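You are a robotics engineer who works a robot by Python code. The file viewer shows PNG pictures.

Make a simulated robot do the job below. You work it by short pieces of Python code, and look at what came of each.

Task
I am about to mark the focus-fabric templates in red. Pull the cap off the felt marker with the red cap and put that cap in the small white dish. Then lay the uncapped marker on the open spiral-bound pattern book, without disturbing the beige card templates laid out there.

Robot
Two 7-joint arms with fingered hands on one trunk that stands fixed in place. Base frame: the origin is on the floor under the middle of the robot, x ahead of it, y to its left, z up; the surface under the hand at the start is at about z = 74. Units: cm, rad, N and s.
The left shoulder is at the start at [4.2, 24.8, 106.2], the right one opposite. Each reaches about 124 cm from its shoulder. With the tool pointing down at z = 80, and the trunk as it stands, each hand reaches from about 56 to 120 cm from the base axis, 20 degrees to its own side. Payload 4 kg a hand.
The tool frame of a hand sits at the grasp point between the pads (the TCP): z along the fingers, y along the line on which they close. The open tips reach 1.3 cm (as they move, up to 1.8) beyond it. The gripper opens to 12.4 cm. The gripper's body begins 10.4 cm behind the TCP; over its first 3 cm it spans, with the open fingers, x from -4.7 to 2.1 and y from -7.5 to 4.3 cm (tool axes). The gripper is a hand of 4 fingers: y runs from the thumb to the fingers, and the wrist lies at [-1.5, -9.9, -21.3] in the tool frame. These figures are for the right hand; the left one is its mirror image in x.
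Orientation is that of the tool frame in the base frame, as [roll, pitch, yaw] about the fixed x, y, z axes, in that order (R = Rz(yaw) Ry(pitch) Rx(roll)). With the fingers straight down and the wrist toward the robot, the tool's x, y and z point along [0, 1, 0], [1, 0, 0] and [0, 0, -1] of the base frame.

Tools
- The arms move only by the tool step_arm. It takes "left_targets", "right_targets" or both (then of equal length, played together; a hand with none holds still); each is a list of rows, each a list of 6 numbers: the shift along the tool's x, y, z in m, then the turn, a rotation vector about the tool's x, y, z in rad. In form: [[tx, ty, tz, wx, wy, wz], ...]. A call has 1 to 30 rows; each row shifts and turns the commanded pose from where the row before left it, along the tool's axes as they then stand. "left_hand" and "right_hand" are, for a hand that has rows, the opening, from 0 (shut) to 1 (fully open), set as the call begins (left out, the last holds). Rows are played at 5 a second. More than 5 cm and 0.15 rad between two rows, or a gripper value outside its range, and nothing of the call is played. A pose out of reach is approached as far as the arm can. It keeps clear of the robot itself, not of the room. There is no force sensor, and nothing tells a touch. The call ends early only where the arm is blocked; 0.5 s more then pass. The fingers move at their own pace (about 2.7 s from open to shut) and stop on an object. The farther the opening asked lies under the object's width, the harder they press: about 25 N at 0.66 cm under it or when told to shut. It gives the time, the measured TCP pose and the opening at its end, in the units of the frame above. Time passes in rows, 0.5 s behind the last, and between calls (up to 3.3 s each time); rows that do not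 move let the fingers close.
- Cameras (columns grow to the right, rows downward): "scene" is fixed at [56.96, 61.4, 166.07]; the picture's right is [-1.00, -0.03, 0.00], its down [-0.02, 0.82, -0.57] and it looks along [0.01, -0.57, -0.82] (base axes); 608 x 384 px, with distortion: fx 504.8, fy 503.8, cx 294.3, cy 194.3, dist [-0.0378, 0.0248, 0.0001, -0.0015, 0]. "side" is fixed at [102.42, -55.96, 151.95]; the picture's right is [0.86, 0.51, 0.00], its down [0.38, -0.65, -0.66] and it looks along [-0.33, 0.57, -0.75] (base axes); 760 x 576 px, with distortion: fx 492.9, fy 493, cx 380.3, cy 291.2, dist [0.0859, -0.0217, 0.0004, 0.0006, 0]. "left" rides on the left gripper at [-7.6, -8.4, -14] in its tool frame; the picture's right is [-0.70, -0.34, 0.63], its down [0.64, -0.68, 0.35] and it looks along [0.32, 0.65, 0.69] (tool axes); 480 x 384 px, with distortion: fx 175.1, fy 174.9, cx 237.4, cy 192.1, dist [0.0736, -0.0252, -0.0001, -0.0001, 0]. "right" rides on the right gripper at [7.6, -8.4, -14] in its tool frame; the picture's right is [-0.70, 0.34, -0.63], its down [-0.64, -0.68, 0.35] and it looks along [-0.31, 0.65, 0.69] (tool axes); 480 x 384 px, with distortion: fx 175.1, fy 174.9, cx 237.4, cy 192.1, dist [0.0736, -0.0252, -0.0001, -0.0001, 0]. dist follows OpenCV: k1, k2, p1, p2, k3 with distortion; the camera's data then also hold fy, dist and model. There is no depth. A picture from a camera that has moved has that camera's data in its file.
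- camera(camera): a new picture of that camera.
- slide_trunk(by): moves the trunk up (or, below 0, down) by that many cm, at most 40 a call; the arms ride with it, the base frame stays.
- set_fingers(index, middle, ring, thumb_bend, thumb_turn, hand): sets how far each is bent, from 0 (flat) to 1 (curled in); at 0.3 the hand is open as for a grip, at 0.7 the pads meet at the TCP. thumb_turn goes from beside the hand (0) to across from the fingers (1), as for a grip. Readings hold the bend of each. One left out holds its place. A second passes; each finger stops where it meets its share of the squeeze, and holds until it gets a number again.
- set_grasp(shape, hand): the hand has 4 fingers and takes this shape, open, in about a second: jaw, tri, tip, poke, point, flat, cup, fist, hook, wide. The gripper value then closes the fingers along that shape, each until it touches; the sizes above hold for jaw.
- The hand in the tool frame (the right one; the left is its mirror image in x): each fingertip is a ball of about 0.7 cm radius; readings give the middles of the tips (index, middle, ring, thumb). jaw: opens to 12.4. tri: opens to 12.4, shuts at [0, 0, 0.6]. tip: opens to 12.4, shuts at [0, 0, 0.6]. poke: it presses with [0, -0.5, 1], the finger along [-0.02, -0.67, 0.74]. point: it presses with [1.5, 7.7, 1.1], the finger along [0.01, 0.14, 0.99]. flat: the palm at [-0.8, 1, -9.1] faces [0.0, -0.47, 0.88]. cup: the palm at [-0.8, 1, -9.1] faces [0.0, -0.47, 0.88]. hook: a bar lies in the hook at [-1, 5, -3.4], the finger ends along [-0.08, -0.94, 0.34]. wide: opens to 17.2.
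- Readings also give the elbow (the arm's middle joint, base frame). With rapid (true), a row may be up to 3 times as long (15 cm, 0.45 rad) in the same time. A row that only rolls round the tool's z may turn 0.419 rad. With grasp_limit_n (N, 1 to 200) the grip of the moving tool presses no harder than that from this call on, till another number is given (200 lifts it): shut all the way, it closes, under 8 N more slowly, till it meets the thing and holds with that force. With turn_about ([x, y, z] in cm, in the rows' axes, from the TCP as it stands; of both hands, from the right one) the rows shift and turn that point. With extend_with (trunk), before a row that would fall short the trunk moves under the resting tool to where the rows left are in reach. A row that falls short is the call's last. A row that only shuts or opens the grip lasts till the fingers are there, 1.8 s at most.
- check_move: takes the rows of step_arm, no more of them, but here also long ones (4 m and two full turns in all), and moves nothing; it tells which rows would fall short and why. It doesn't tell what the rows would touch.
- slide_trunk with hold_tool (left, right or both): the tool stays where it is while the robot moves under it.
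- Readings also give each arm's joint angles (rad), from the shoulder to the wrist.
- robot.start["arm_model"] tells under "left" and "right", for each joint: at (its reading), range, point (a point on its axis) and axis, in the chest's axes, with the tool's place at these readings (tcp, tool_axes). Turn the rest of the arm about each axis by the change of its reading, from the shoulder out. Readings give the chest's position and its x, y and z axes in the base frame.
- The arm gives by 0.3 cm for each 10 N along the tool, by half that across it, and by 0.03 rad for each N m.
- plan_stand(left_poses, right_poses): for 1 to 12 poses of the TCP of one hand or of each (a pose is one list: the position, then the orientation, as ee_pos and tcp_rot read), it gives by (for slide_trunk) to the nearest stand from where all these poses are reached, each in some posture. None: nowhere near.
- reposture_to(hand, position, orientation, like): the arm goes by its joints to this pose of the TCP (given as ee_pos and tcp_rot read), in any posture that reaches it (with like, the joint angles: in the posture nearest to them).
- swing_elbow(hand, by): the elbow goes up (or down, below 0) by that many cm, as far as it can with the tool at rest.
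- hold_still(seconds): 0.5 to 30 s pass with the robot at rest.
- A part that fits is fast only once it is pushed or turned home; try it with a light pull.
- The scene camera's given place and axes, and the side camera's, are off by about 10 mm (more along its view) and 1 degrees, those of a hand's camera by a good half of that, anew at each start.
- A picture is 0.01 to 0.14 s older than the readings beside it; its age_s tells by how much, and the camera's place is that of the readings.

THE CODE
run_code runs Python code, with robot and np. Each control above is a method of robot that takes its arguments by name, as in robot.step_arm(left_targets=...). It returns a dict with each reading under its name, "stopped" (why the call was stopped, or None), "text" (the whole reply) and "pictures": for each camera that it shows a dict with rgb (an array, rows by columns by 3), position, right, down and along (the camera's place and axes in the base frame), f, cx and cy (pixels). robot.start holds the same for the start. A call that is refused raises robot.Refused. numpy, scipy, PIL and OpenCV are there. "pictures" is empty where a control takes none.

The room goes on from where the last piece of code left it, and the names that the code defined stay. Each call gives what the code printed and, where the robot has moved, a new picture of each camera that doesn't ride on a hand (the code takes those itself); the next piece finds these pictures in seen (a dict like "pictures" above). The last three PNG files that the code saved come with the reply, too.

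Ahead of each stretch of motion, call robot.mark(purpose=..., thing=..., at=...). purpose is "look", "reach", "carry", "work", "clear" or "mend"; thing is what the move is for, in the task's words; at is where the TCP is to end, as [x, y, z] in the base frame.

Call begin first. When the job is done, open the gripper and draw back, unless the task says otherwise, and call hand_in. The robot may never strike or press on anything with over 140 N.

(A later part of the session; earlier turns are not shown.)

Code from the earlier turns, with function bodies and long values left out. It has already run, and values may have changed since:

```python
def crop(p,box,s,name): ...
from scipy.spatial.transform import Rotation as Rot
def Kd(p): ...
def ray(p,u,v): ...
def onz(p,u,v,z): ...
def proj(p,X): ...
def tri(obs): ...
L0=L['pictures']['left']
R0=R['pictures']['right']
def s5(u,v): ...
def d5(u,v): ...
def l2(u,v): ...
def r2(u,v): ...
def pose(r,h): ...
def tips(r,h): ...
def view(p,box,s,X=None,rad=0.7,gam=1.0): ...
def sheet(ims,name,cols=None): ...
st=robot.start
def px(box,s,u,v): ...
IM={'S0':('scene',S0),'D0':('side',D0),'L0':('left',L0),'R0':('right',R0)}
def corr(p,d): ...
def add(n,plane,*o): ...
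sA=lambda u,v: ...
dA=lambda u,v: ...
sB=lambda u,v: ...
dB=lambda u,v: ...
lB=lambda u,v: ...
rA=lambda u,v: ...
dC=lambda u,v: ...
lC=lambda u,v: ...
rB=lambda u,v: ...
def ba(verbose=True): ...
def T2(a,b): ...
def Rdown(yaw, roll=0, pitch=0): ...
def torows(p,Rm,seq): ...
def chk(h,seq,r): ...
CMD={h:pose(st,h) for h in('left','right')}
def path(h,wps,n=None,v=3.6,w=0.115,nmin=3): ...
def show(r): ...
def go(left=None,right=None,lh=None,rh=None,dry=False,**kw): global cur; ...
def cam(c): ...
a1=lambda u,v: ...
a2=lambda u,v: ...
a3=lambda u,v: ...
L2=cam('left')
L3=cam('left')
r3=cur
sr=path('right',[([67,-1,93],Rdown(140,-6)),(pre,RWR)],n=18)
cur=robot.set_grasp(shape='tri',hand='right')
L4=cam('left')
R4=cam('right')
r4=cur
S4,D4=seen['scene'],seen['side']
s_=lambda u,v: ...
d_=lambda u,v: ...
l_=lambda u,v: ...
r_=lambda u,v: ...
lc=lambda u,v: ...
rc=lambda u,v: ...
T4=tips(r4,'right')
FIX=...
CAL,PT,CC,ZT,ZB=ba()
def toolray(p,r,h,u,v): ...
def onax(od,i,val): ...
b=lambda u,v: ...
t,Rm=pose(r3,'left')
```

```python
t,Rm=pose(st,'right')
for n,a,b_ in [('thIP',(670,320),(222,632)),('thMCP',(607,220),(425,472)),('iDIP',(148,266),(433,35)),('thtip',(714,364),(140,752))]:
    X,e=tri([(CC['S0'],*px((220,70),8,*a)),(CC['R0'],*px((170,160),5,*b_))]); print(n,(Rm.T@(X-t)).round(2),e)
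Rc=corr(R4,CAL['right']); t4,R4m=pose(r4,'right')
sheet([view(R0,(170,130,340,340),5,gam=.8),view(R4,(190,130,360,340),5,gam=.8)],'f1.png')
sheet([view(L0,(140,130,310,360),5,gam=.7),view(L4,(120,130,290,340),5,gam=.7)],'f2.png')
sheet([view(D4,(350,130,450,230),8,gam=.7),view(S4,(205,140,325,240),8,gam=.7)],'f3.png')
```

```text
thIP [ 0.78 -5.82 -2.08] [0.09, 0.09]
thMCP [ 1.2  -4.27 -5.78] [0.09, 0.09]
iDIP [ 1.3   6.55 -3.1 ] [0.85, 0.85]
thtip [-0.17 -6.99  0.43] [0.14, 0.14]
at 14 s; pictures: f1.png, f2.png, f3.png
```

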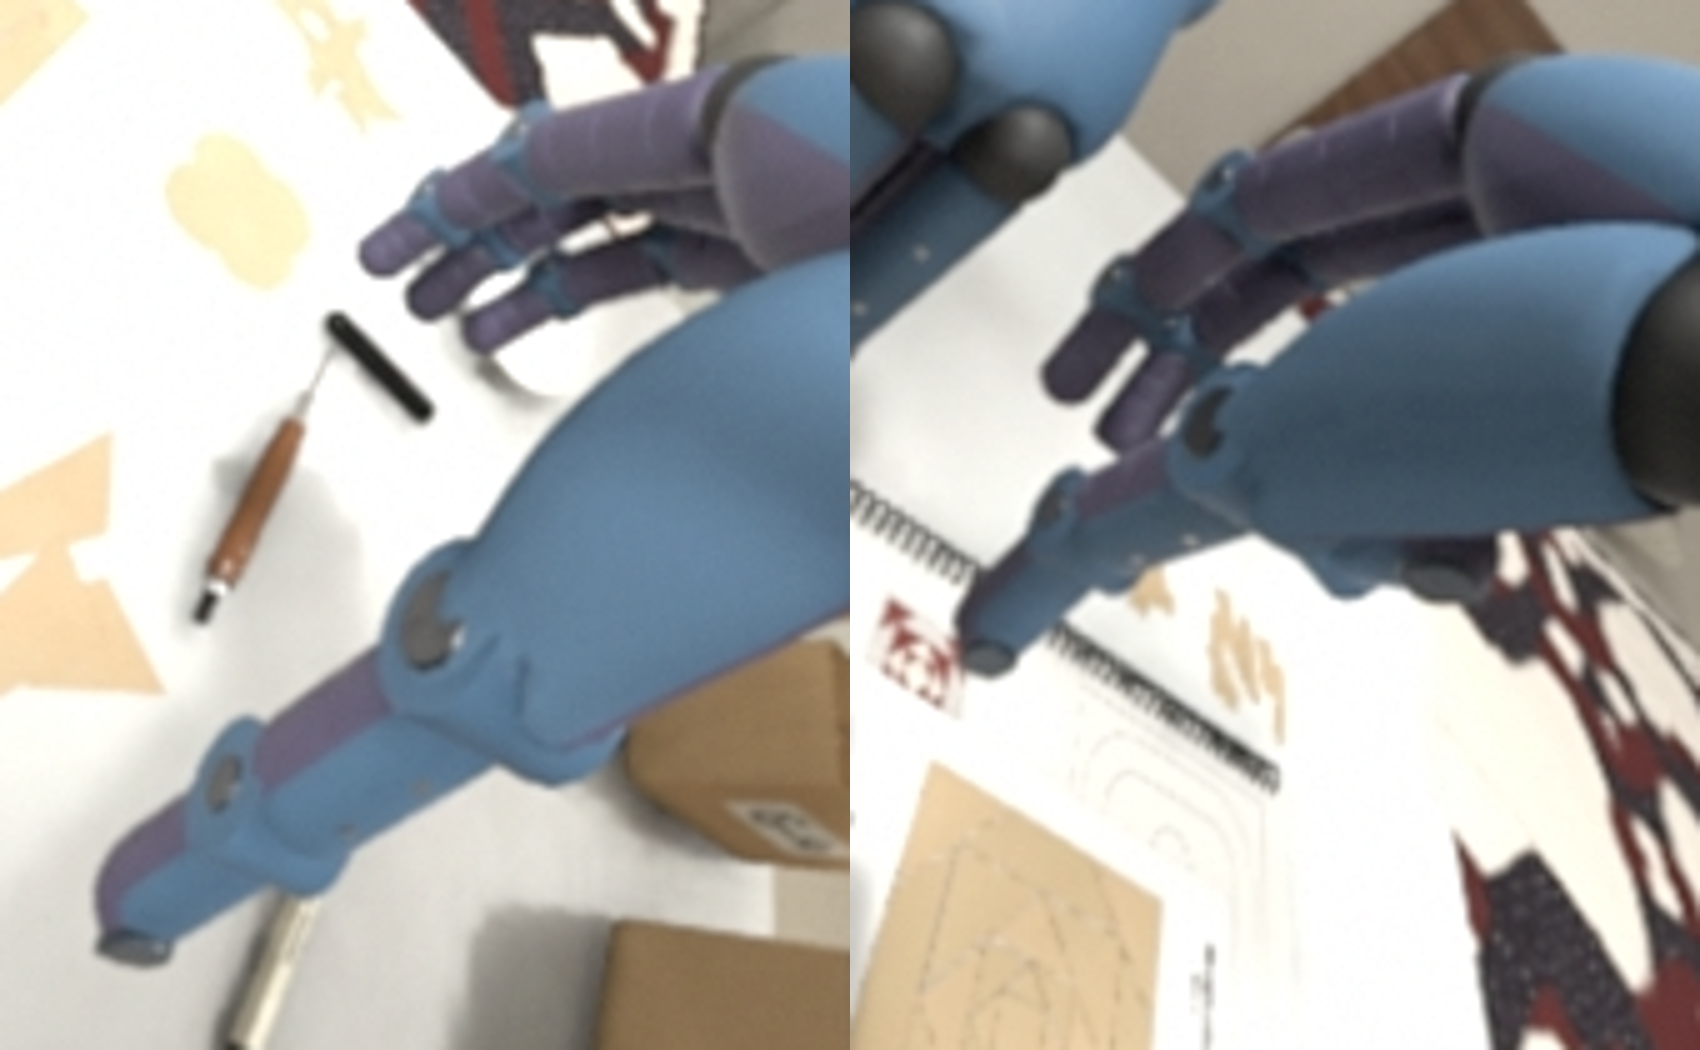

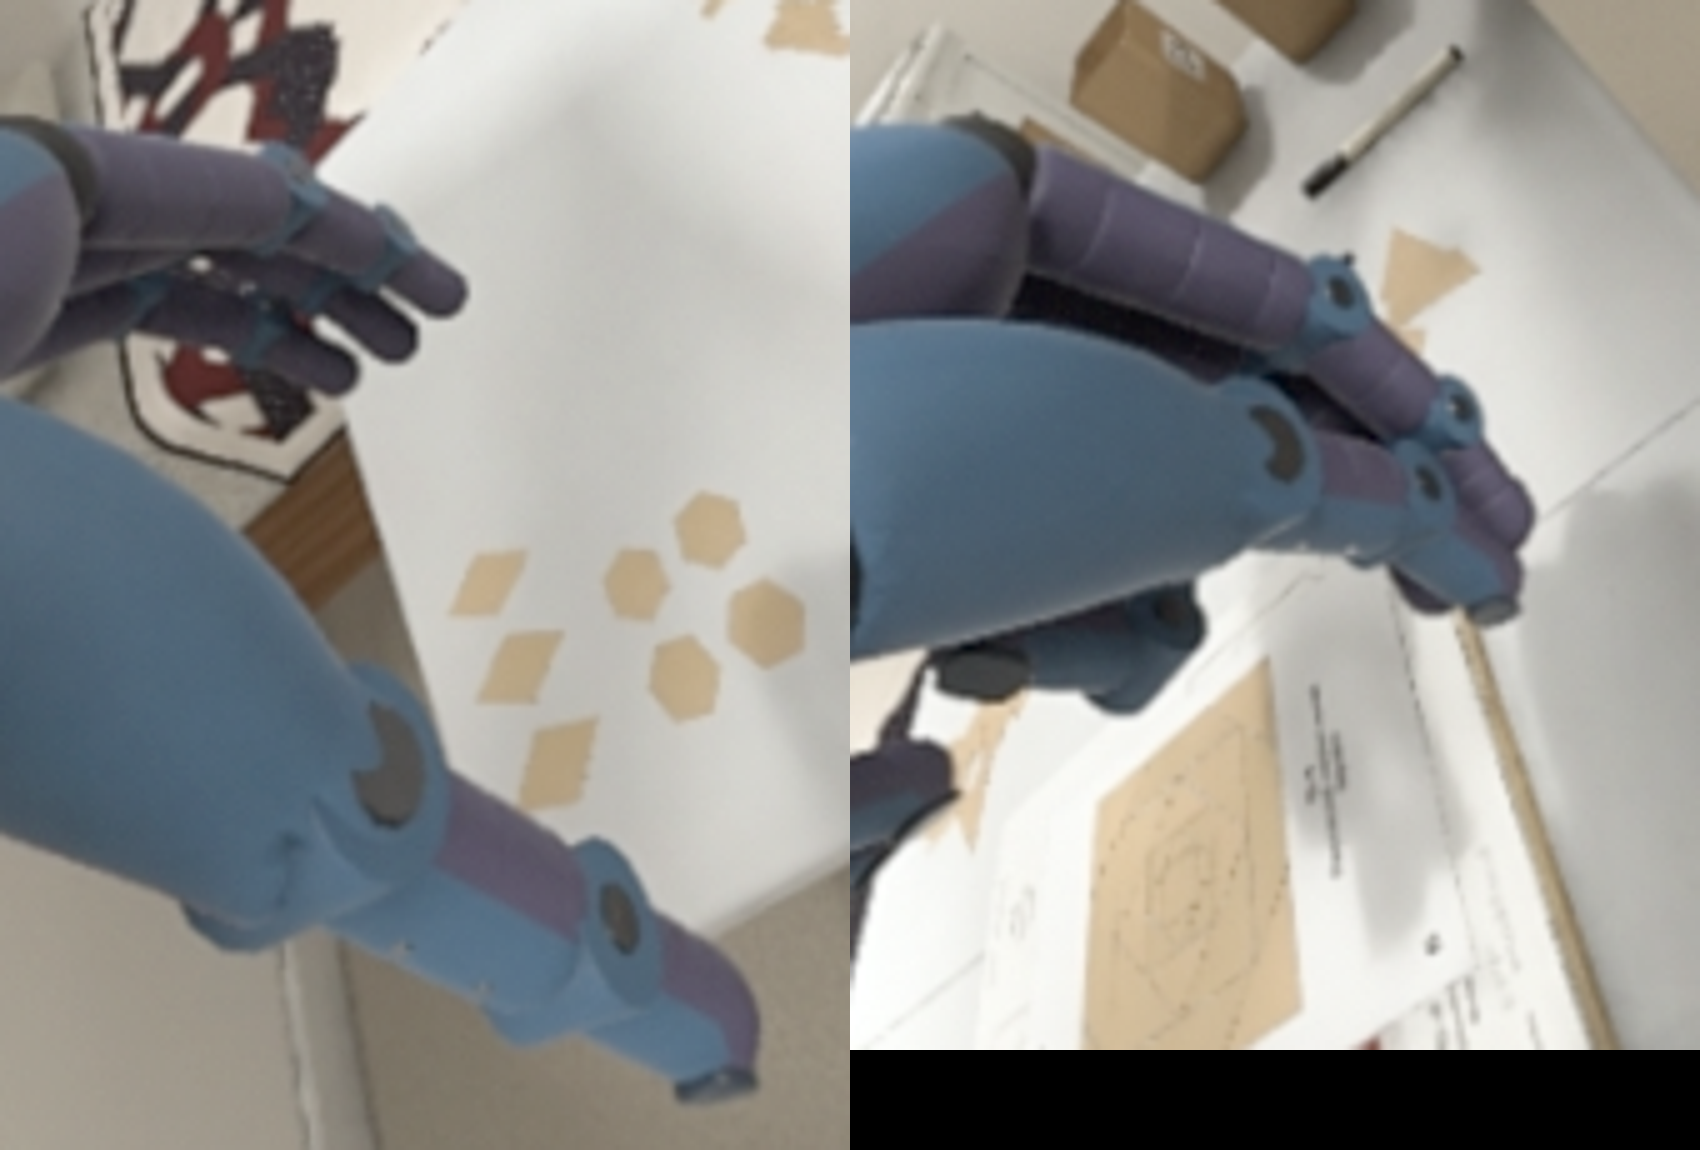

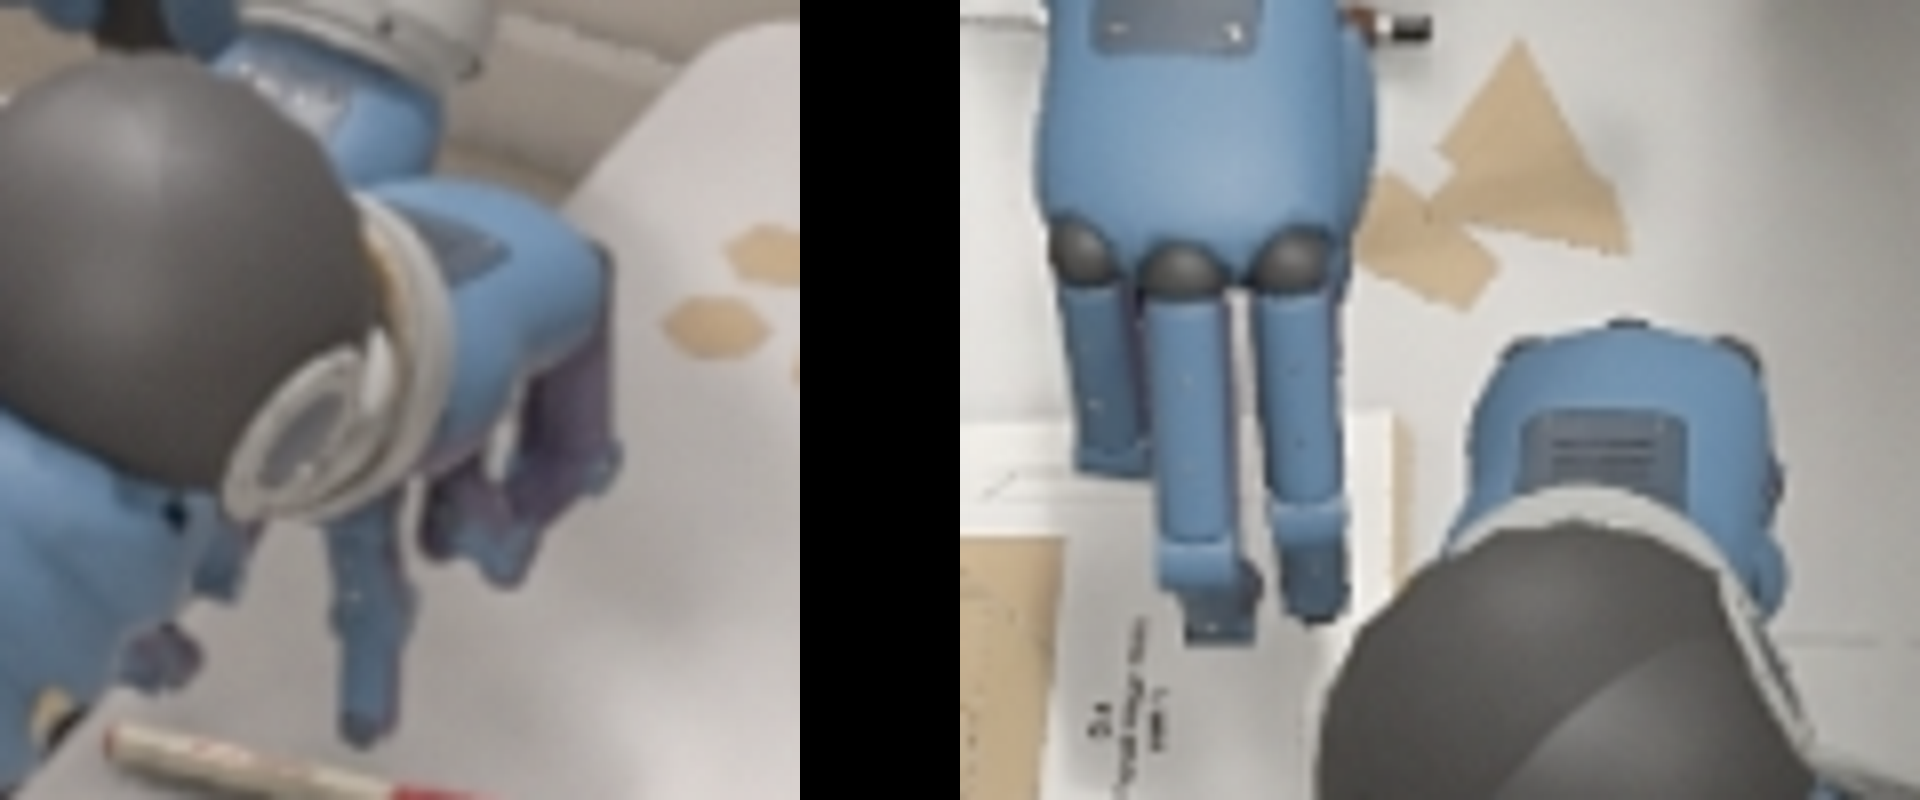

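```python
AM=st['arm_model']
def fk(h,q,r):
    m=AM[h]; Rm=np.eye(3); t=np.zeros(3); pts=[]; axs=[]
    for i in range(7):
        p=Rm@np.array(m['point'][i])+t; a=Rm@np.array(m['axis'][i]); a/=np.linalg.norm(a); pts.append(p); axs.append(a)
        Q=Rot.from_rotvec(a*(q[i]-m['at'][i])).as_matrix(); Rm=Q@Rm; t=Q@(t-p)+p
    C=np.array(r['chest axes']).T; c=np.array(r['chest position'])
    return C@(Rm@np.array(m['tcp'])+t)+c, C@Rm@np.array(m['tool_axes']).T, np.array(pts)@C.T+c, np.array(axs)@C.T
def ikpath(h,q,seq,r):
    q=np.array(q,float); out=[]
    for p,Q in seq:
        for _ in range(8):
            t,Rm,pts,axs=fk(h,q,r)
            J=np.vstack([np.cross(axs,t-pts).T/100,axs.T]); e=np.r_[(p-t)/100,Rot.from_matrix(Q@Rm.T).as_rotvec()]
            q+=J.T@np.linalg.solve(J@J.T+1e-6*np.eye(6),e)
        out.append((q.copy(),fk(h,q,r)[2]))
    return out
o=ikpath('right',r3['right_joint angles'],sr,r3); print('pred',o[-1][0].round(2),o[-1][1][3].round(1),'real',cur['right_joint angles'],cur['right_elbow'])
def caps(h,p,Rm,f=2.6):
    k=(f-0.95)/1.65
    c=[((-1.5,-9.9,-21.3),(-1.5,-9.9,-21.3),5.5),((-1.5,-8,-19),(-1.3,-5.5,-16),4),
     ((1.1,3.2,-9.5),(0.5,-3,-14.5),1.4),((-1.3,3.6,-9.3),(-1.3,-3,-14.5),1.7),((-3.5,3,-9.8),(-3,-3,-14.5),1.3),
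     ((1.1,3.2,-9.5),(1,4.8+k,-3.3),.9),((1,4.8+k,-3.3),(.9,3+1.4*k,-.7),.85),((.9,3+1.4*k,-.7),(.85,f,.5),.7),
     ((-1.3,3.6,-9.3),(-1.1,5.2+k,-3),.9),((-1.1,5.2+k,-3),(-1,3.2+1.4*k,-.5),.85),((-1,3.2+1.4*k,-.5),(-.9,f,.5),.7),
     ((-3.5,3,-9.8),(-3.2,2.8,-4.3),.95),((-3.2,2.8,-4.3),(-2.8,0,-4.3),.85),((-2.8,0,-4.3),(-2.4,-1,-6.6),.75),
     ((.3,-2.5,-11.5),(0,-.3-k,-6),1.9),((0,-.3-k,-5.4),(0,.1-1.4*k,-1.25),.9),((0,.1-1.4*k,-1.25),(0,-f-.15,.7),.7),
     ((7.6,-8.4,-14),(7.6,-8.4,-14),2.6),((7.6,-8.4,-14),(1,-7,-17),1.0)]
    s=np.array([-1 if h=='left' else 1,1,1]); P_=[];r_=[];i_=[]
    for i,(a,b_,r) in enumerate(c):
        for u in np.linspace(0,1,7): P_.append((np.array(a)*(1-u)+np.array(b_)*u)*s); r_.append(r); i_.append(i)
    return p+np.array(P_)@Rm.T,np.array(r_),i_
def clear(a,b_,fl=2.6,fr=2.6):
    A,ra,ia=caps('left',*a,fl);B,rb,ib=caps('right',*b_,fr)
    D=np.linalg.norm(A[:,None]-B[None],axis=2)-ra[:,None]-rb[None]; i,j=np.unravel_index(D.argmin(),D.shape)
    return round(float(D.min()),1),ia[i],ib[j]
def frame(xdir,roll=0,pitch=0):
    x=np.array(xdir,float);x/=np.linalg.norm(x); z=np.array([0,0,-1.]);z-=x*(x@z);z/=np.linalg.norm(z)
    return np.stack([x,np.cross(z,x),z],1)@Rot.from_euler('x',roll,degrees=True).as_matrix()@Rot.from_euler('y',pitch,degrees=True).as_matrix()
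u=PT['end2']-PT['tail2'];u/=np.linalg.norm(u)
RC=frame(-u,2); Mc=PT['joint2']+u*1.65; GC=Mc-RC@np.array([0,.55,-.22]); print('grasp',GC,'tips',(GC+np.array([[.88,1.6,.5],[-.9,1.6,.5],[0,-1.75,.7]])@RC.T).round(2))
print('book corner',onz(CC['L1'],*px((150,190),8,500,895),ZB),onz(CC['L1'],*px((150,190),8,538,882),ZT), 'edge',onz(CC['L4'],*px((230,290),8,378,500),ZT),onz(CC['L4'],*px((230,290),8,345,525),ZB),'spiral end',onz(CC['L4'],*px((230,290),8,392,715),74.6))
WAIT=(np.array([54.5,27,87]),Rdown(0,-12))
sl=path('left',[WAIT],n=10); sr=path('right',[(GC+[0.6,-1,7],RC),(GC+[0,0,3.2],RC)],n=10)
print([clear(a,b_) for a,b_ in zip(sl,sr)], clear(WAIT,(GC,RC)))
o=ikpath('right',cur['right_joint angles'],sr+[(GC,RC)],cur); print([x[1][3].round(1).tolist() for x in o[-3:]],o[-1][0].round(2))
go(left=sl,right=sr,dry=True)
# boxes
for n,a,b_ in [('box1 top',(877,177),(93,712)),('box2 top NL',(762,177),(400,930)),('box2 top FL',(620,177),(585,1005))]:
    print(n,tri([(CC['S0'],*sB(*a)[1]),(CC['D0'],*dB(*b_)[1])]))
print(tri([(CC['S0'],*sB(877,177)[1]),(CC['D0'],183,422)]),tri([(CC['S0'],*sB(877,177)[1]),(CC['D0'],217,443)]),tri([(CC['S0'],*sB(620,177)[1]),(CC['D0'],*dB(250,795)[1])]),tri([(CC['S0'],*sB(762,177)[1]),(CC['D0'],*dB(93,712)[1])]))
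```

```text
pred [ 1.2   0.33 -0.84  1.8   1.46 -1.33 -0.36] [ 48.8 -39.1  83.2] real [1.251, 0.368, -0.894, 1.82, 1.501, -1.278, -0.33] [49.07, -41.04, 85.29]
grasp [63.62372174 19.46611471 75.54829661] tips [[62.63 20.95 74.91]
 [64.39 21.14 75.08]
 [63.88 17.71 74.91]]
book corner [64.84414893 20.66590095 74.93864236] [64.87103675 20.54572493 74.0620466 ] edge [64.97967302 19.0091219  74.0620466 ] [65.03620859 19.21775253 74.93864236] spiral end [65.36005708 20.94226286 74.6       ]
[(2.4, 4, 5), (2.1, 4, 5), (1.2, 4, 2), (0.6, 4, 2), (0.5, 4, 2), (0.8, 11, 2), (0.9, 11, 2), (1.8, 11, 2), (2.9, 11, 2), (3.4, 11, 2)] (4.3, 9, 2)
[[51.2, -33.4, 85.0], [51.1, -33.3, 84.8], [50.3, -33.6, 83.2]] [ 1.24  0.24 -1.17  1.75  1.25 -1.3  -0.37]
left 10 rows; max 0.019 0.005
right 10 rows; max 0.02 0.079
every row is in reach
left fingertips at the last pose, as now bent (base frame): [[53.5, 26.5, 86.8], [55.4, 26.8, 86.8], [56.9, 29.3, 94.4], [54.4, 27.0, 86.6]]
right fingertips at the last pose, as now bent (base frame): [[62.5, 21.9, 78.2], [64.2, 22.1, 78.4], [65.4, 18.9, 85.8], [63.9, 16.7, 78.3]]
box1 top (array([ 69.4 , -41.93,  83.37]), [2.81, 2.81])
box2 top NL (array([ 78.91, -42.83,  81.8 ]), [6.31, 6.31])
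box2 top FL (array([ 85.83, -41.95,  83.02]), [6.08, 6.08])
(array([ 64.41, -41.08,  87.58]), [2.7, 2.7]) (array([ 66.66, -41.41,  85.42]), [0.09, 0.09]) (array([ 79.41, -41.14,  85.4 ]), [0.04, 0.04]) (array([ 72.71, -41.6 ,  84.98]), [0.24, 0.24])
at 17 s; pictures: scene, side
```

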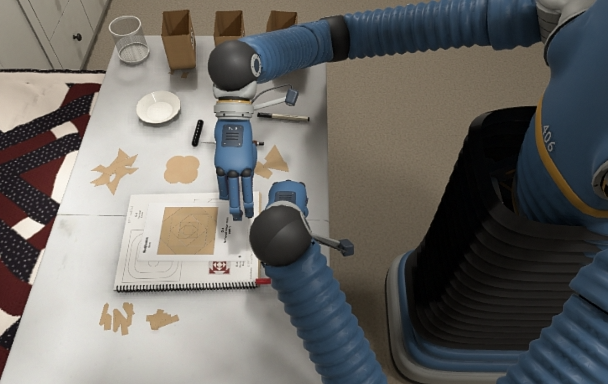

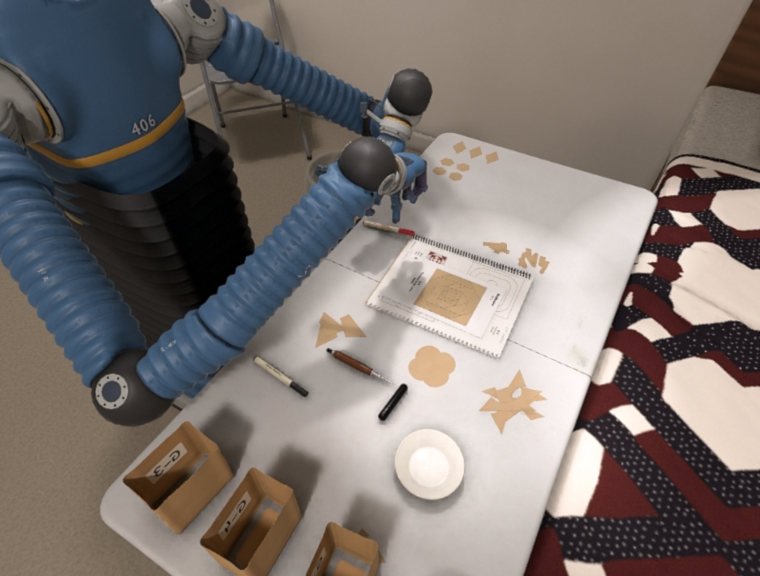

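```python
Mc=PT['joint2']+u*1.4; GC=Mc-RC@np.array([0,.55,-.22])
sl=path('left',[([55.3,18,85.5],Rdown(0,-11)),WAIT],n=11); sr=[CMD['right']]+path('right',[(GC+[1.5,-2,8],frame(-u+[0,.02,.04],-3)),(GC+[0,0,3.2],RC)],n=10)
print([clear(a,b_) for a,b_ in zip(sl,sr)])
robot.mark(purpose='mend',thing='felt marker that slipped, taken up by its red cap',at=GC.round(1).tolist())
go(left=sl,right=sr,lh=0.3)
L5=cam('left');R5=cam('right');r5=cur
mk=np.array([PT['tail2'],PT['joint2'],PT['end2']])
view(corr(R5,CAL['right']),(130,150,300,290),8,np.vstack([tips(cur,'right'),mk]),gam=.8).save('g1.png')
view(corr(L5,CAL['left']),(130,130,330,300),7,np.vstack([tips(cur,'right'),mk]),gam=.8).save('g2.png')
```

```text
[(2.7, 4, 5), (3.1, 4, 5), (3.6, 4, 5), (3.6, 4, 2), (2.9, 4, 2), (2.7, 4, 2), (2.6, 11, 2), (2.2, 11, 2), (2.3, 11, 2), (3.0, 11, 2), (3.3, 11, 2)]
left 11 rows; max 0.018 0.005
right 11 rows; max 0.02 0.048
t 19.2 stopped None
left [54.54 26.85 87.15] [2.933, 0.0, 0.003] err [ 0.04 -0.15  0.15] [ 0.001  0.001 -0.003] gap 3.77 tri [0.58, 0.58, 0.95, 0.58, 1.0] 
  tips [[-0.91, 2.62, 0.44], [0.9, 2.46, 0.57], [2.39, -0.98, -6.71], [-0.02, -2.77, 0.73]] 
  q [0.689, 0.902, -0.23, 2.159, 1.833, -1.536, -0.641] elbow [24.09, 65.06, 79.87]
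right [63.28 19.34 78.98] [-3.107, 0.101, -3.03] err [-0.1  -0.1   0.26] [-0.    -0.004  0.001] gap 3.88 tri [0.58, 0.58, 0.95, 0.57, 1.0] 
  tips [[0.88, 2.57, 0.49], [-0.91, 2.64, 0.51], [-2.42, -1.02, -6.73], [-0.02, -2.71, 0.62]] 
  q [1.264, 0.236, -1.134, 1.784, 1.269, -1.335, -0.339] elbow [50.89, -33.72, 84.7]
at 19 s; pictures: scene, side, g1.png, g2.png
```

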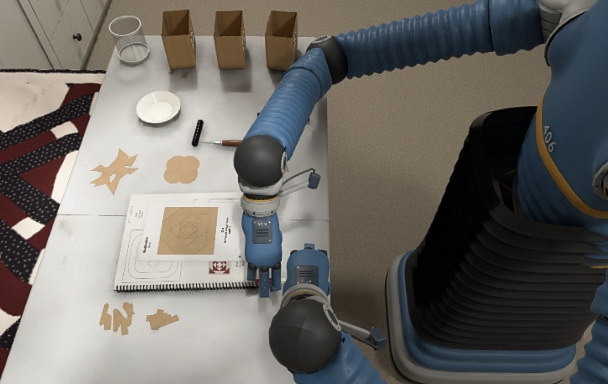

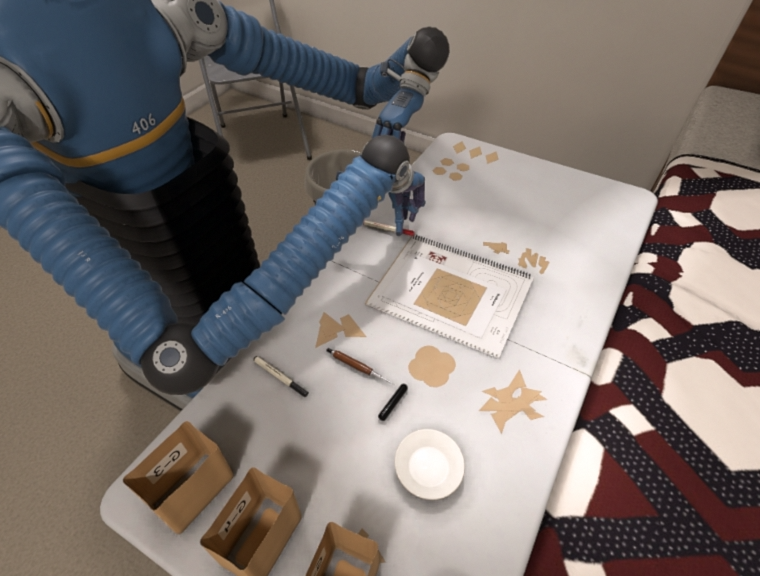

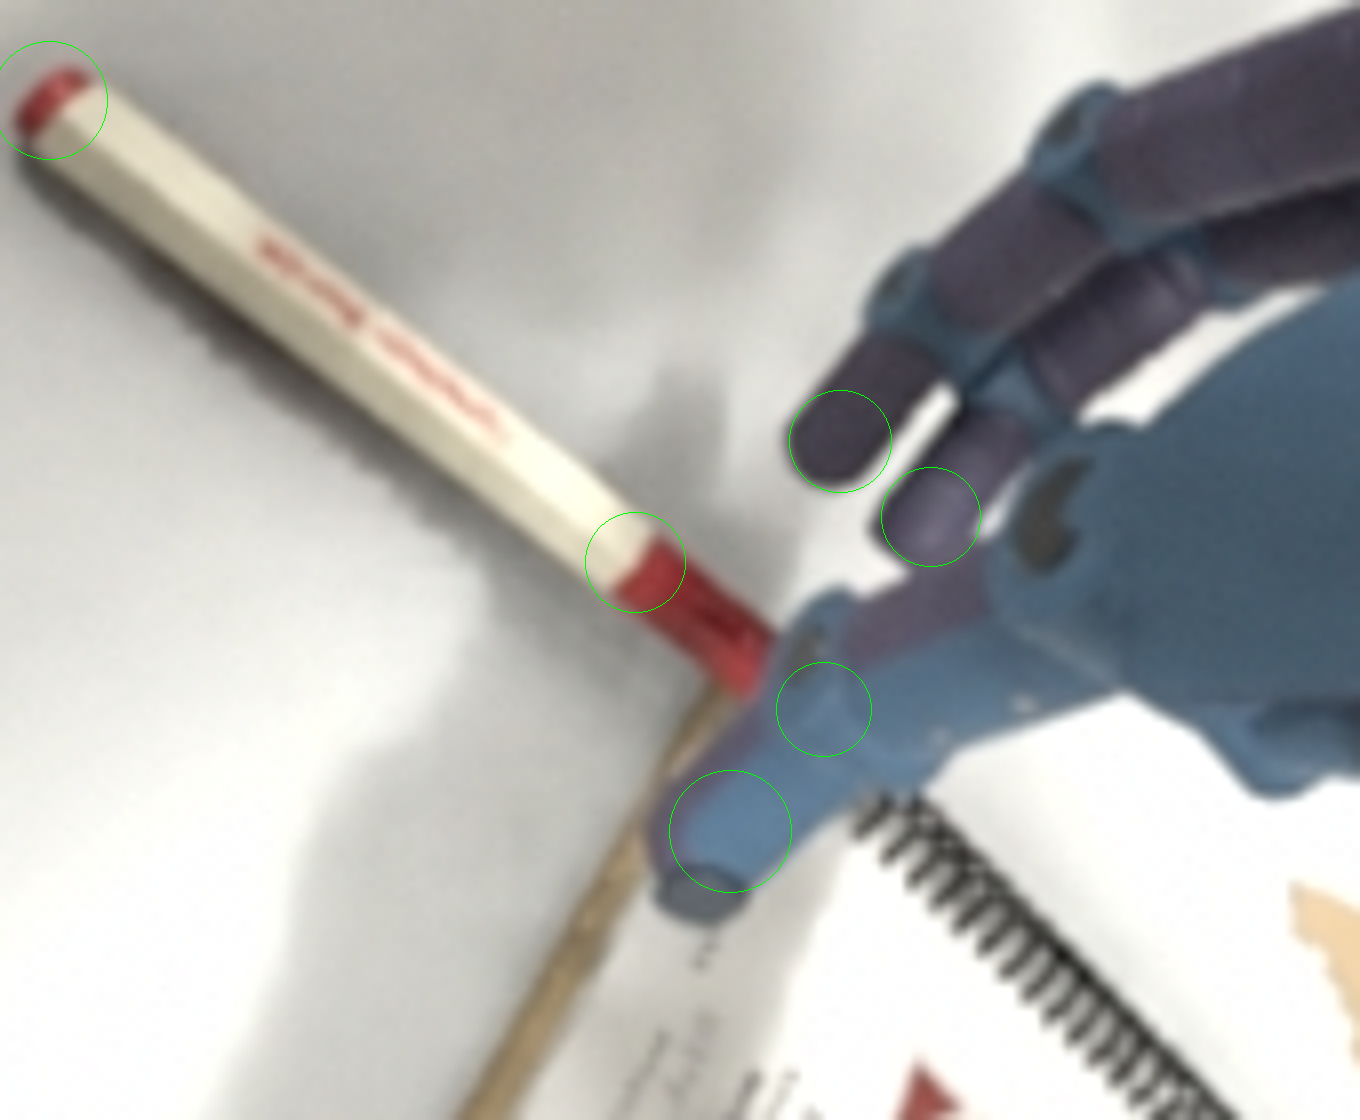

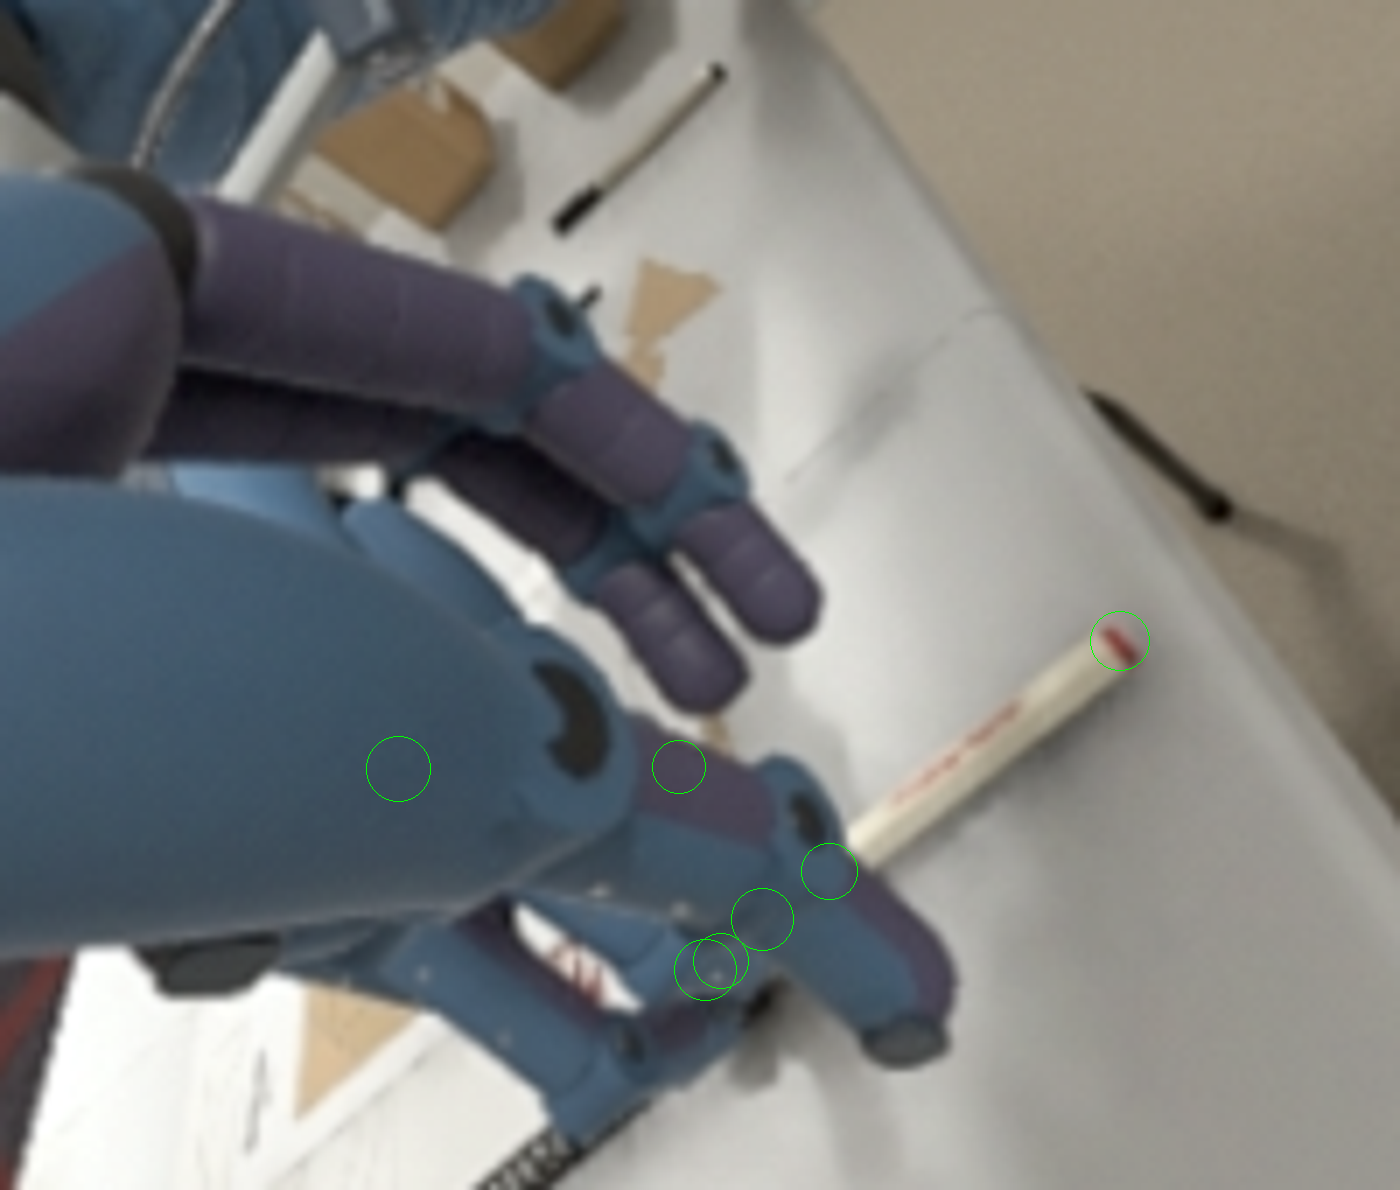

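```python
GCc=GC-np.array([-.1,-.1,.26])
go(right=path('right',[(GCc,RC)],n=5))
print(tips(cur,'right').round(2)); t,Rm=pose(cur,'right'); print('marker in tool',((mk-t)@Rm).round(2))
R6=cam('right');r6=cur
view(corr(R6,CAL['right']),(130,130,300,290),8,np.vstack([tips(cur,'right'),mk]),gam=.8).save('h1.png')
```

```text
right 5 rows; max 0.009 0.0
t 20.7 stopped None
left [54.66 26.86 87.21] [2.937, 0.0, 0.004] err [ 0.16 -0.14  0.21] [ 0.005  0.001 -0.004] gap 3.77 tri [0.58, 0.58, 0.95, 0.58, 1.0] 
  tips [[-0.91, 2.62, 0.44], [0.9, 2.46, 0.57], [2.39, -0.98, -6.71], [-0.02, -2.77, 0.73]] 
  q [0.688, 0.902, -0.23, 2.159, 1.833, -1.536, -0.642] elbow [24.13, 64.95, 79.76]
right [63.47 19.41 75.53] [-3.109, 0.1, -3.03] err [-0.01 -0.13  0.27] [-0.002 -0.003  0.001] gap 3.88 tri [0.58, 0.58, 0.95, 0.57, 1.0] 
  tips [[0.89, 2.47, 0.48], [-0.91, 2.64, 0.51], [-2.42, -1.02, -6.73], [-0.02, -2.71, 0.62]] 
  q [1.227, 0.239, -1.155, 1.766, 1.239, -1.304, -0.363] elbow [50.15, -33.41, 83.09]
[[62.37 21.76 74.88]
 [64.14 22.12 75.03]
 [65.28 18.81 82.5 ]
 [63.85 16.71 75.  ]]
marker in tool [[10.61  0.6  -0.27]
 [ 1.49  0.59 -0.23]
 [-2.21  0.62 -0.22]]
at 21 s; pictures: scene, side, h1.png
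```

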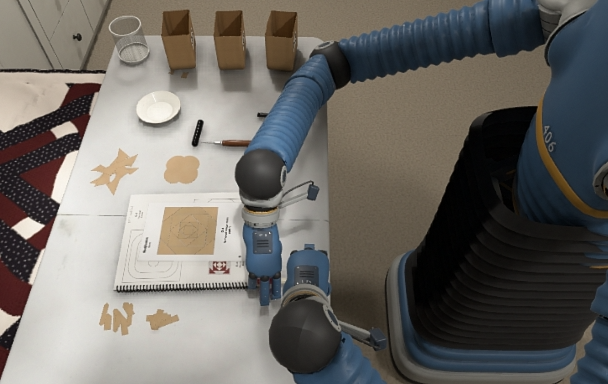

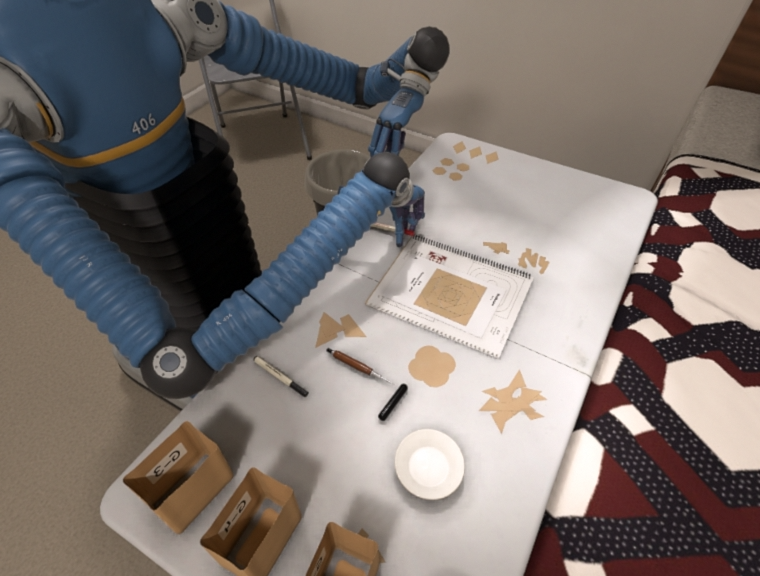

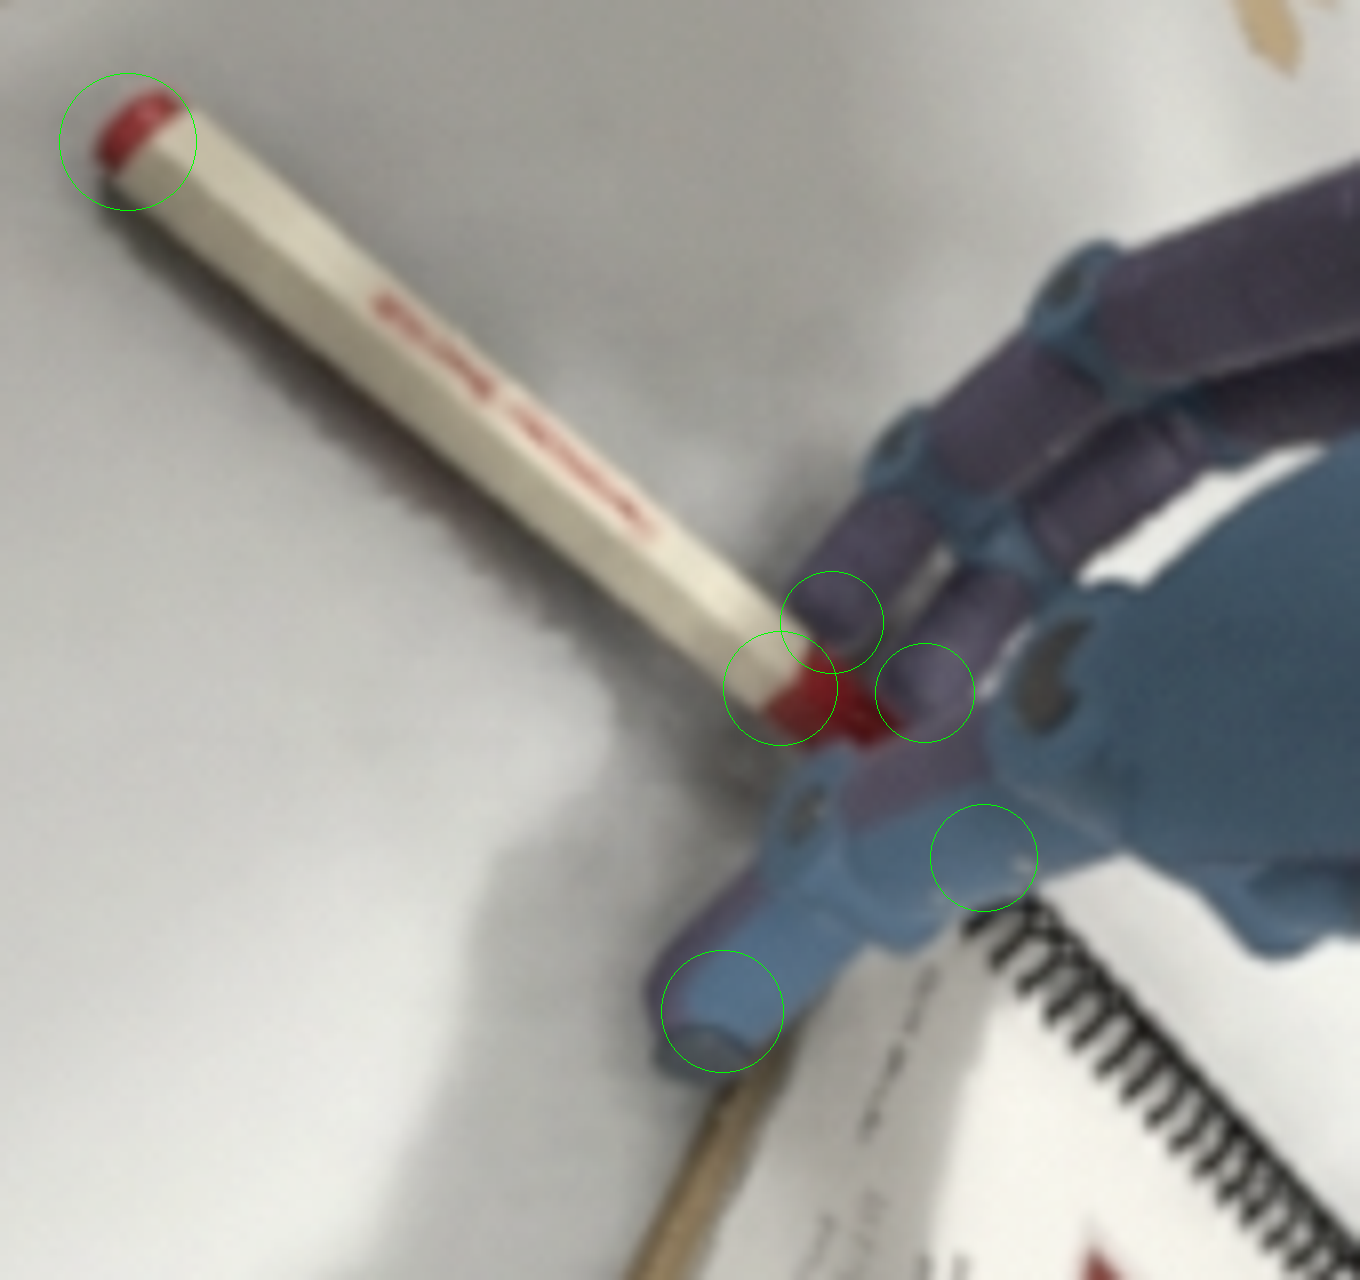

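```python
go(right=[CMD['right']],rh=0.0,grasp_limit_n=8)
R7=cam('right');r7=cur
view(corr(R7,CAL['right']),(130,130,300,290),8,np.vstack([tips(cur,'right'),mk]),gam=.8).save('h2.png')
```

```text
right 1 rows; max 0.0 0.0
t 22.0 stopped None
left [54.66 26.86 87.2 ] [2.937, 0.0, 0.004] err [ 0.16 -0.14  0.2 ] [ 0.005  0.001 -0.004] gap 3.77 tri [0.58, 0.58, 0.95, 0.58, 1.0] 
  tips [[-0.91, 2.62, 0.44], [0.9, 2.46, 0.57], [2.39, -0.98, -6.71], [-0.02, -2.77, 0.73]] 
  q [0.688, 0.902, -0.23, 2.159, 1.833, -1.536, -0.642] elbow [24.13, 64.95, 79.76]
right [63.47 19.42 75.53] [-3.107, 0.099, -3.03] err [-0.01 -0.12  0.27] [-0.    -0.002  0.001] gap 1.04 tri [0.68, 0.68, 0.95, 0.64, 1.0] 
  tips [[0.95, 0.92, 0.49], [-0.88, 0.9, 0.6], [-2.42, -1.02, -6.73], [0.03, -1.71, 0.73]] 
  q [1.227, 0.239, -1.155, 1.768, 1.237, -1.304, -0.363] elbow [50.15, -33.41, 83.09]
at 22 s; pictures: scene, side, h2.png
```

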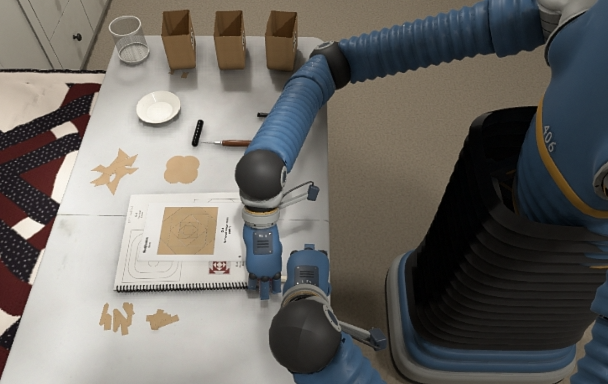

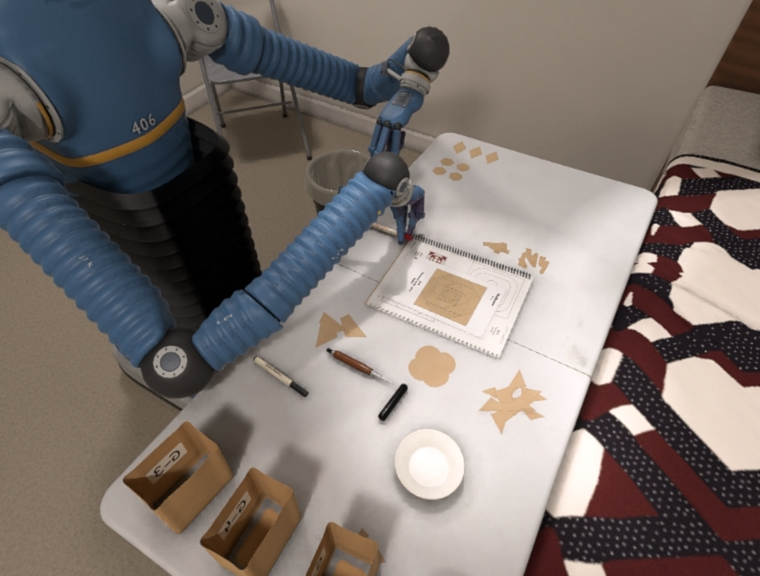

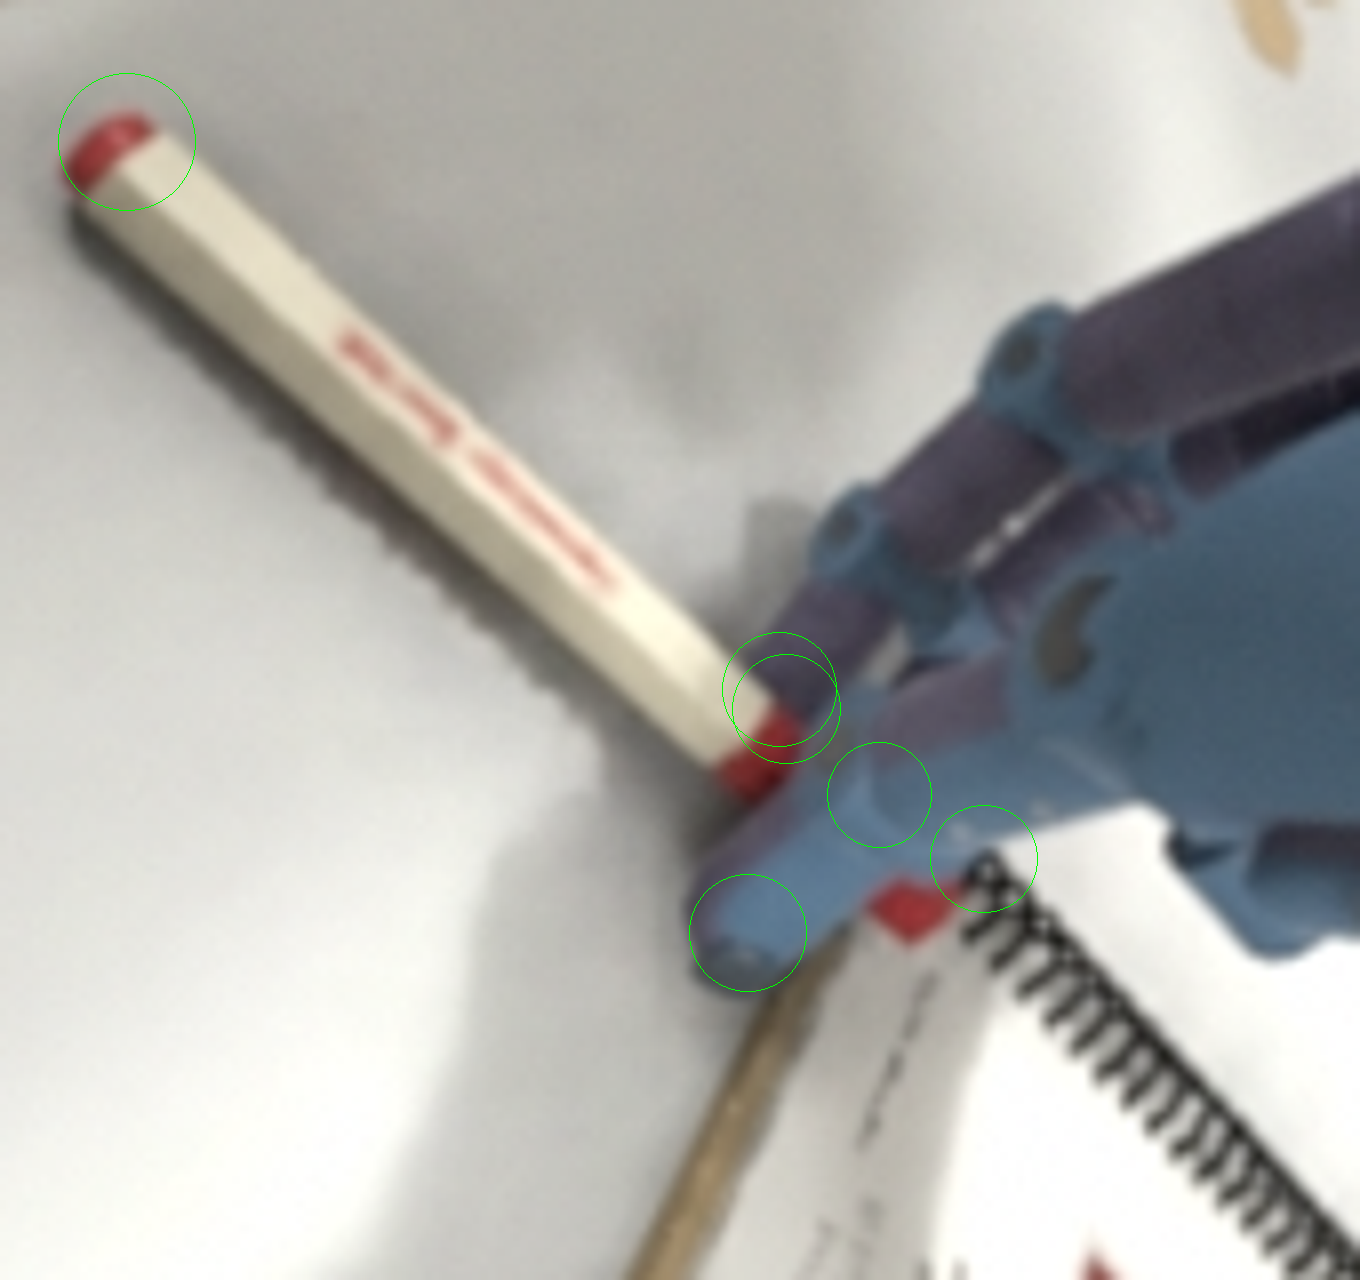

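```python
b=lambda u,v:px((130,130),8,u,v)
for P_,r_,pp in((R6,r6,dict(tail=((135,130),10.61),joint=((790,683),1.49))),(R7,r7,dict(tail=((105,152),10.61),joint=((752,745),1.49),end=((935,915),-2.21)))):
    for n,(uv,x) in pp.items():
        od=toolray(P_,r_,'right',*b(*uv)); print(n,'x:',onax(od,0,x),'z:',[onax(od,2,z).tolist() for z in(-.25,0,.25)])
for n,uv,x in [('DIP',(838,530),1.65),('PIP',(1020,357),1.8),('thMCP',(1065,640),1.2)]:
    print(n,onax(toolray(R7,r7,'right',*b(*uv)),0,x))
S7,D7=seen['scene'],seen['side']
L7=cam('left')
sheet([view(corr(D7,CAL['side']),(375,205,435,255),14,np.vstack([tips(cur,'right'),mk]),rad=.62,gam=.8),view(corr(L7,CAL['left']),(220,205,310,290),9,np.vstack([mk]),rad=.62,gam=.8)],'h3.png')
view(R7,(195,190,265,260),16,gam=.6).save('h4.png')
```

```text
tail x: [10.61  0.63 -0.46] z: [[10.66, 0.78, -0.25], [10.72, 0.96, 0.0], [10.77, 1.14, 0.25]]
joint x: [ 1.49  0.6  -0.42] z: [[1.41, 0.72, -0.25], [1.29, 0.9, 0.0], [1.18, 1.08, 0.25]]
tail x: [10.61  0.19 -0.47] z: [[10.66, 0.34, -0.25], [10.72, 0.51, 0.0], [10.78, 0.69, 0.25]]
joint x: [ 1.49 -0.27 -0.2 ] z: [[1.51, -0.3, -0.25], [1.4, -0.14, 0.0], [1.28, 0.02, 0.25]]
end x: [-2.21 -0.11  0.41] z: [[-1.74, -0.52, -0.25], [-1.92, -0.36, 0.0], [-2.1, -0.21, 0.25]]
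DIP [ 1.65  3.36 -0.01]
PIP [ 1.8   4.93 -3.07]
thMCP [ 1.2  -0.2  -4.97]
at 22 s; pictures: h3.png, h4.png
```

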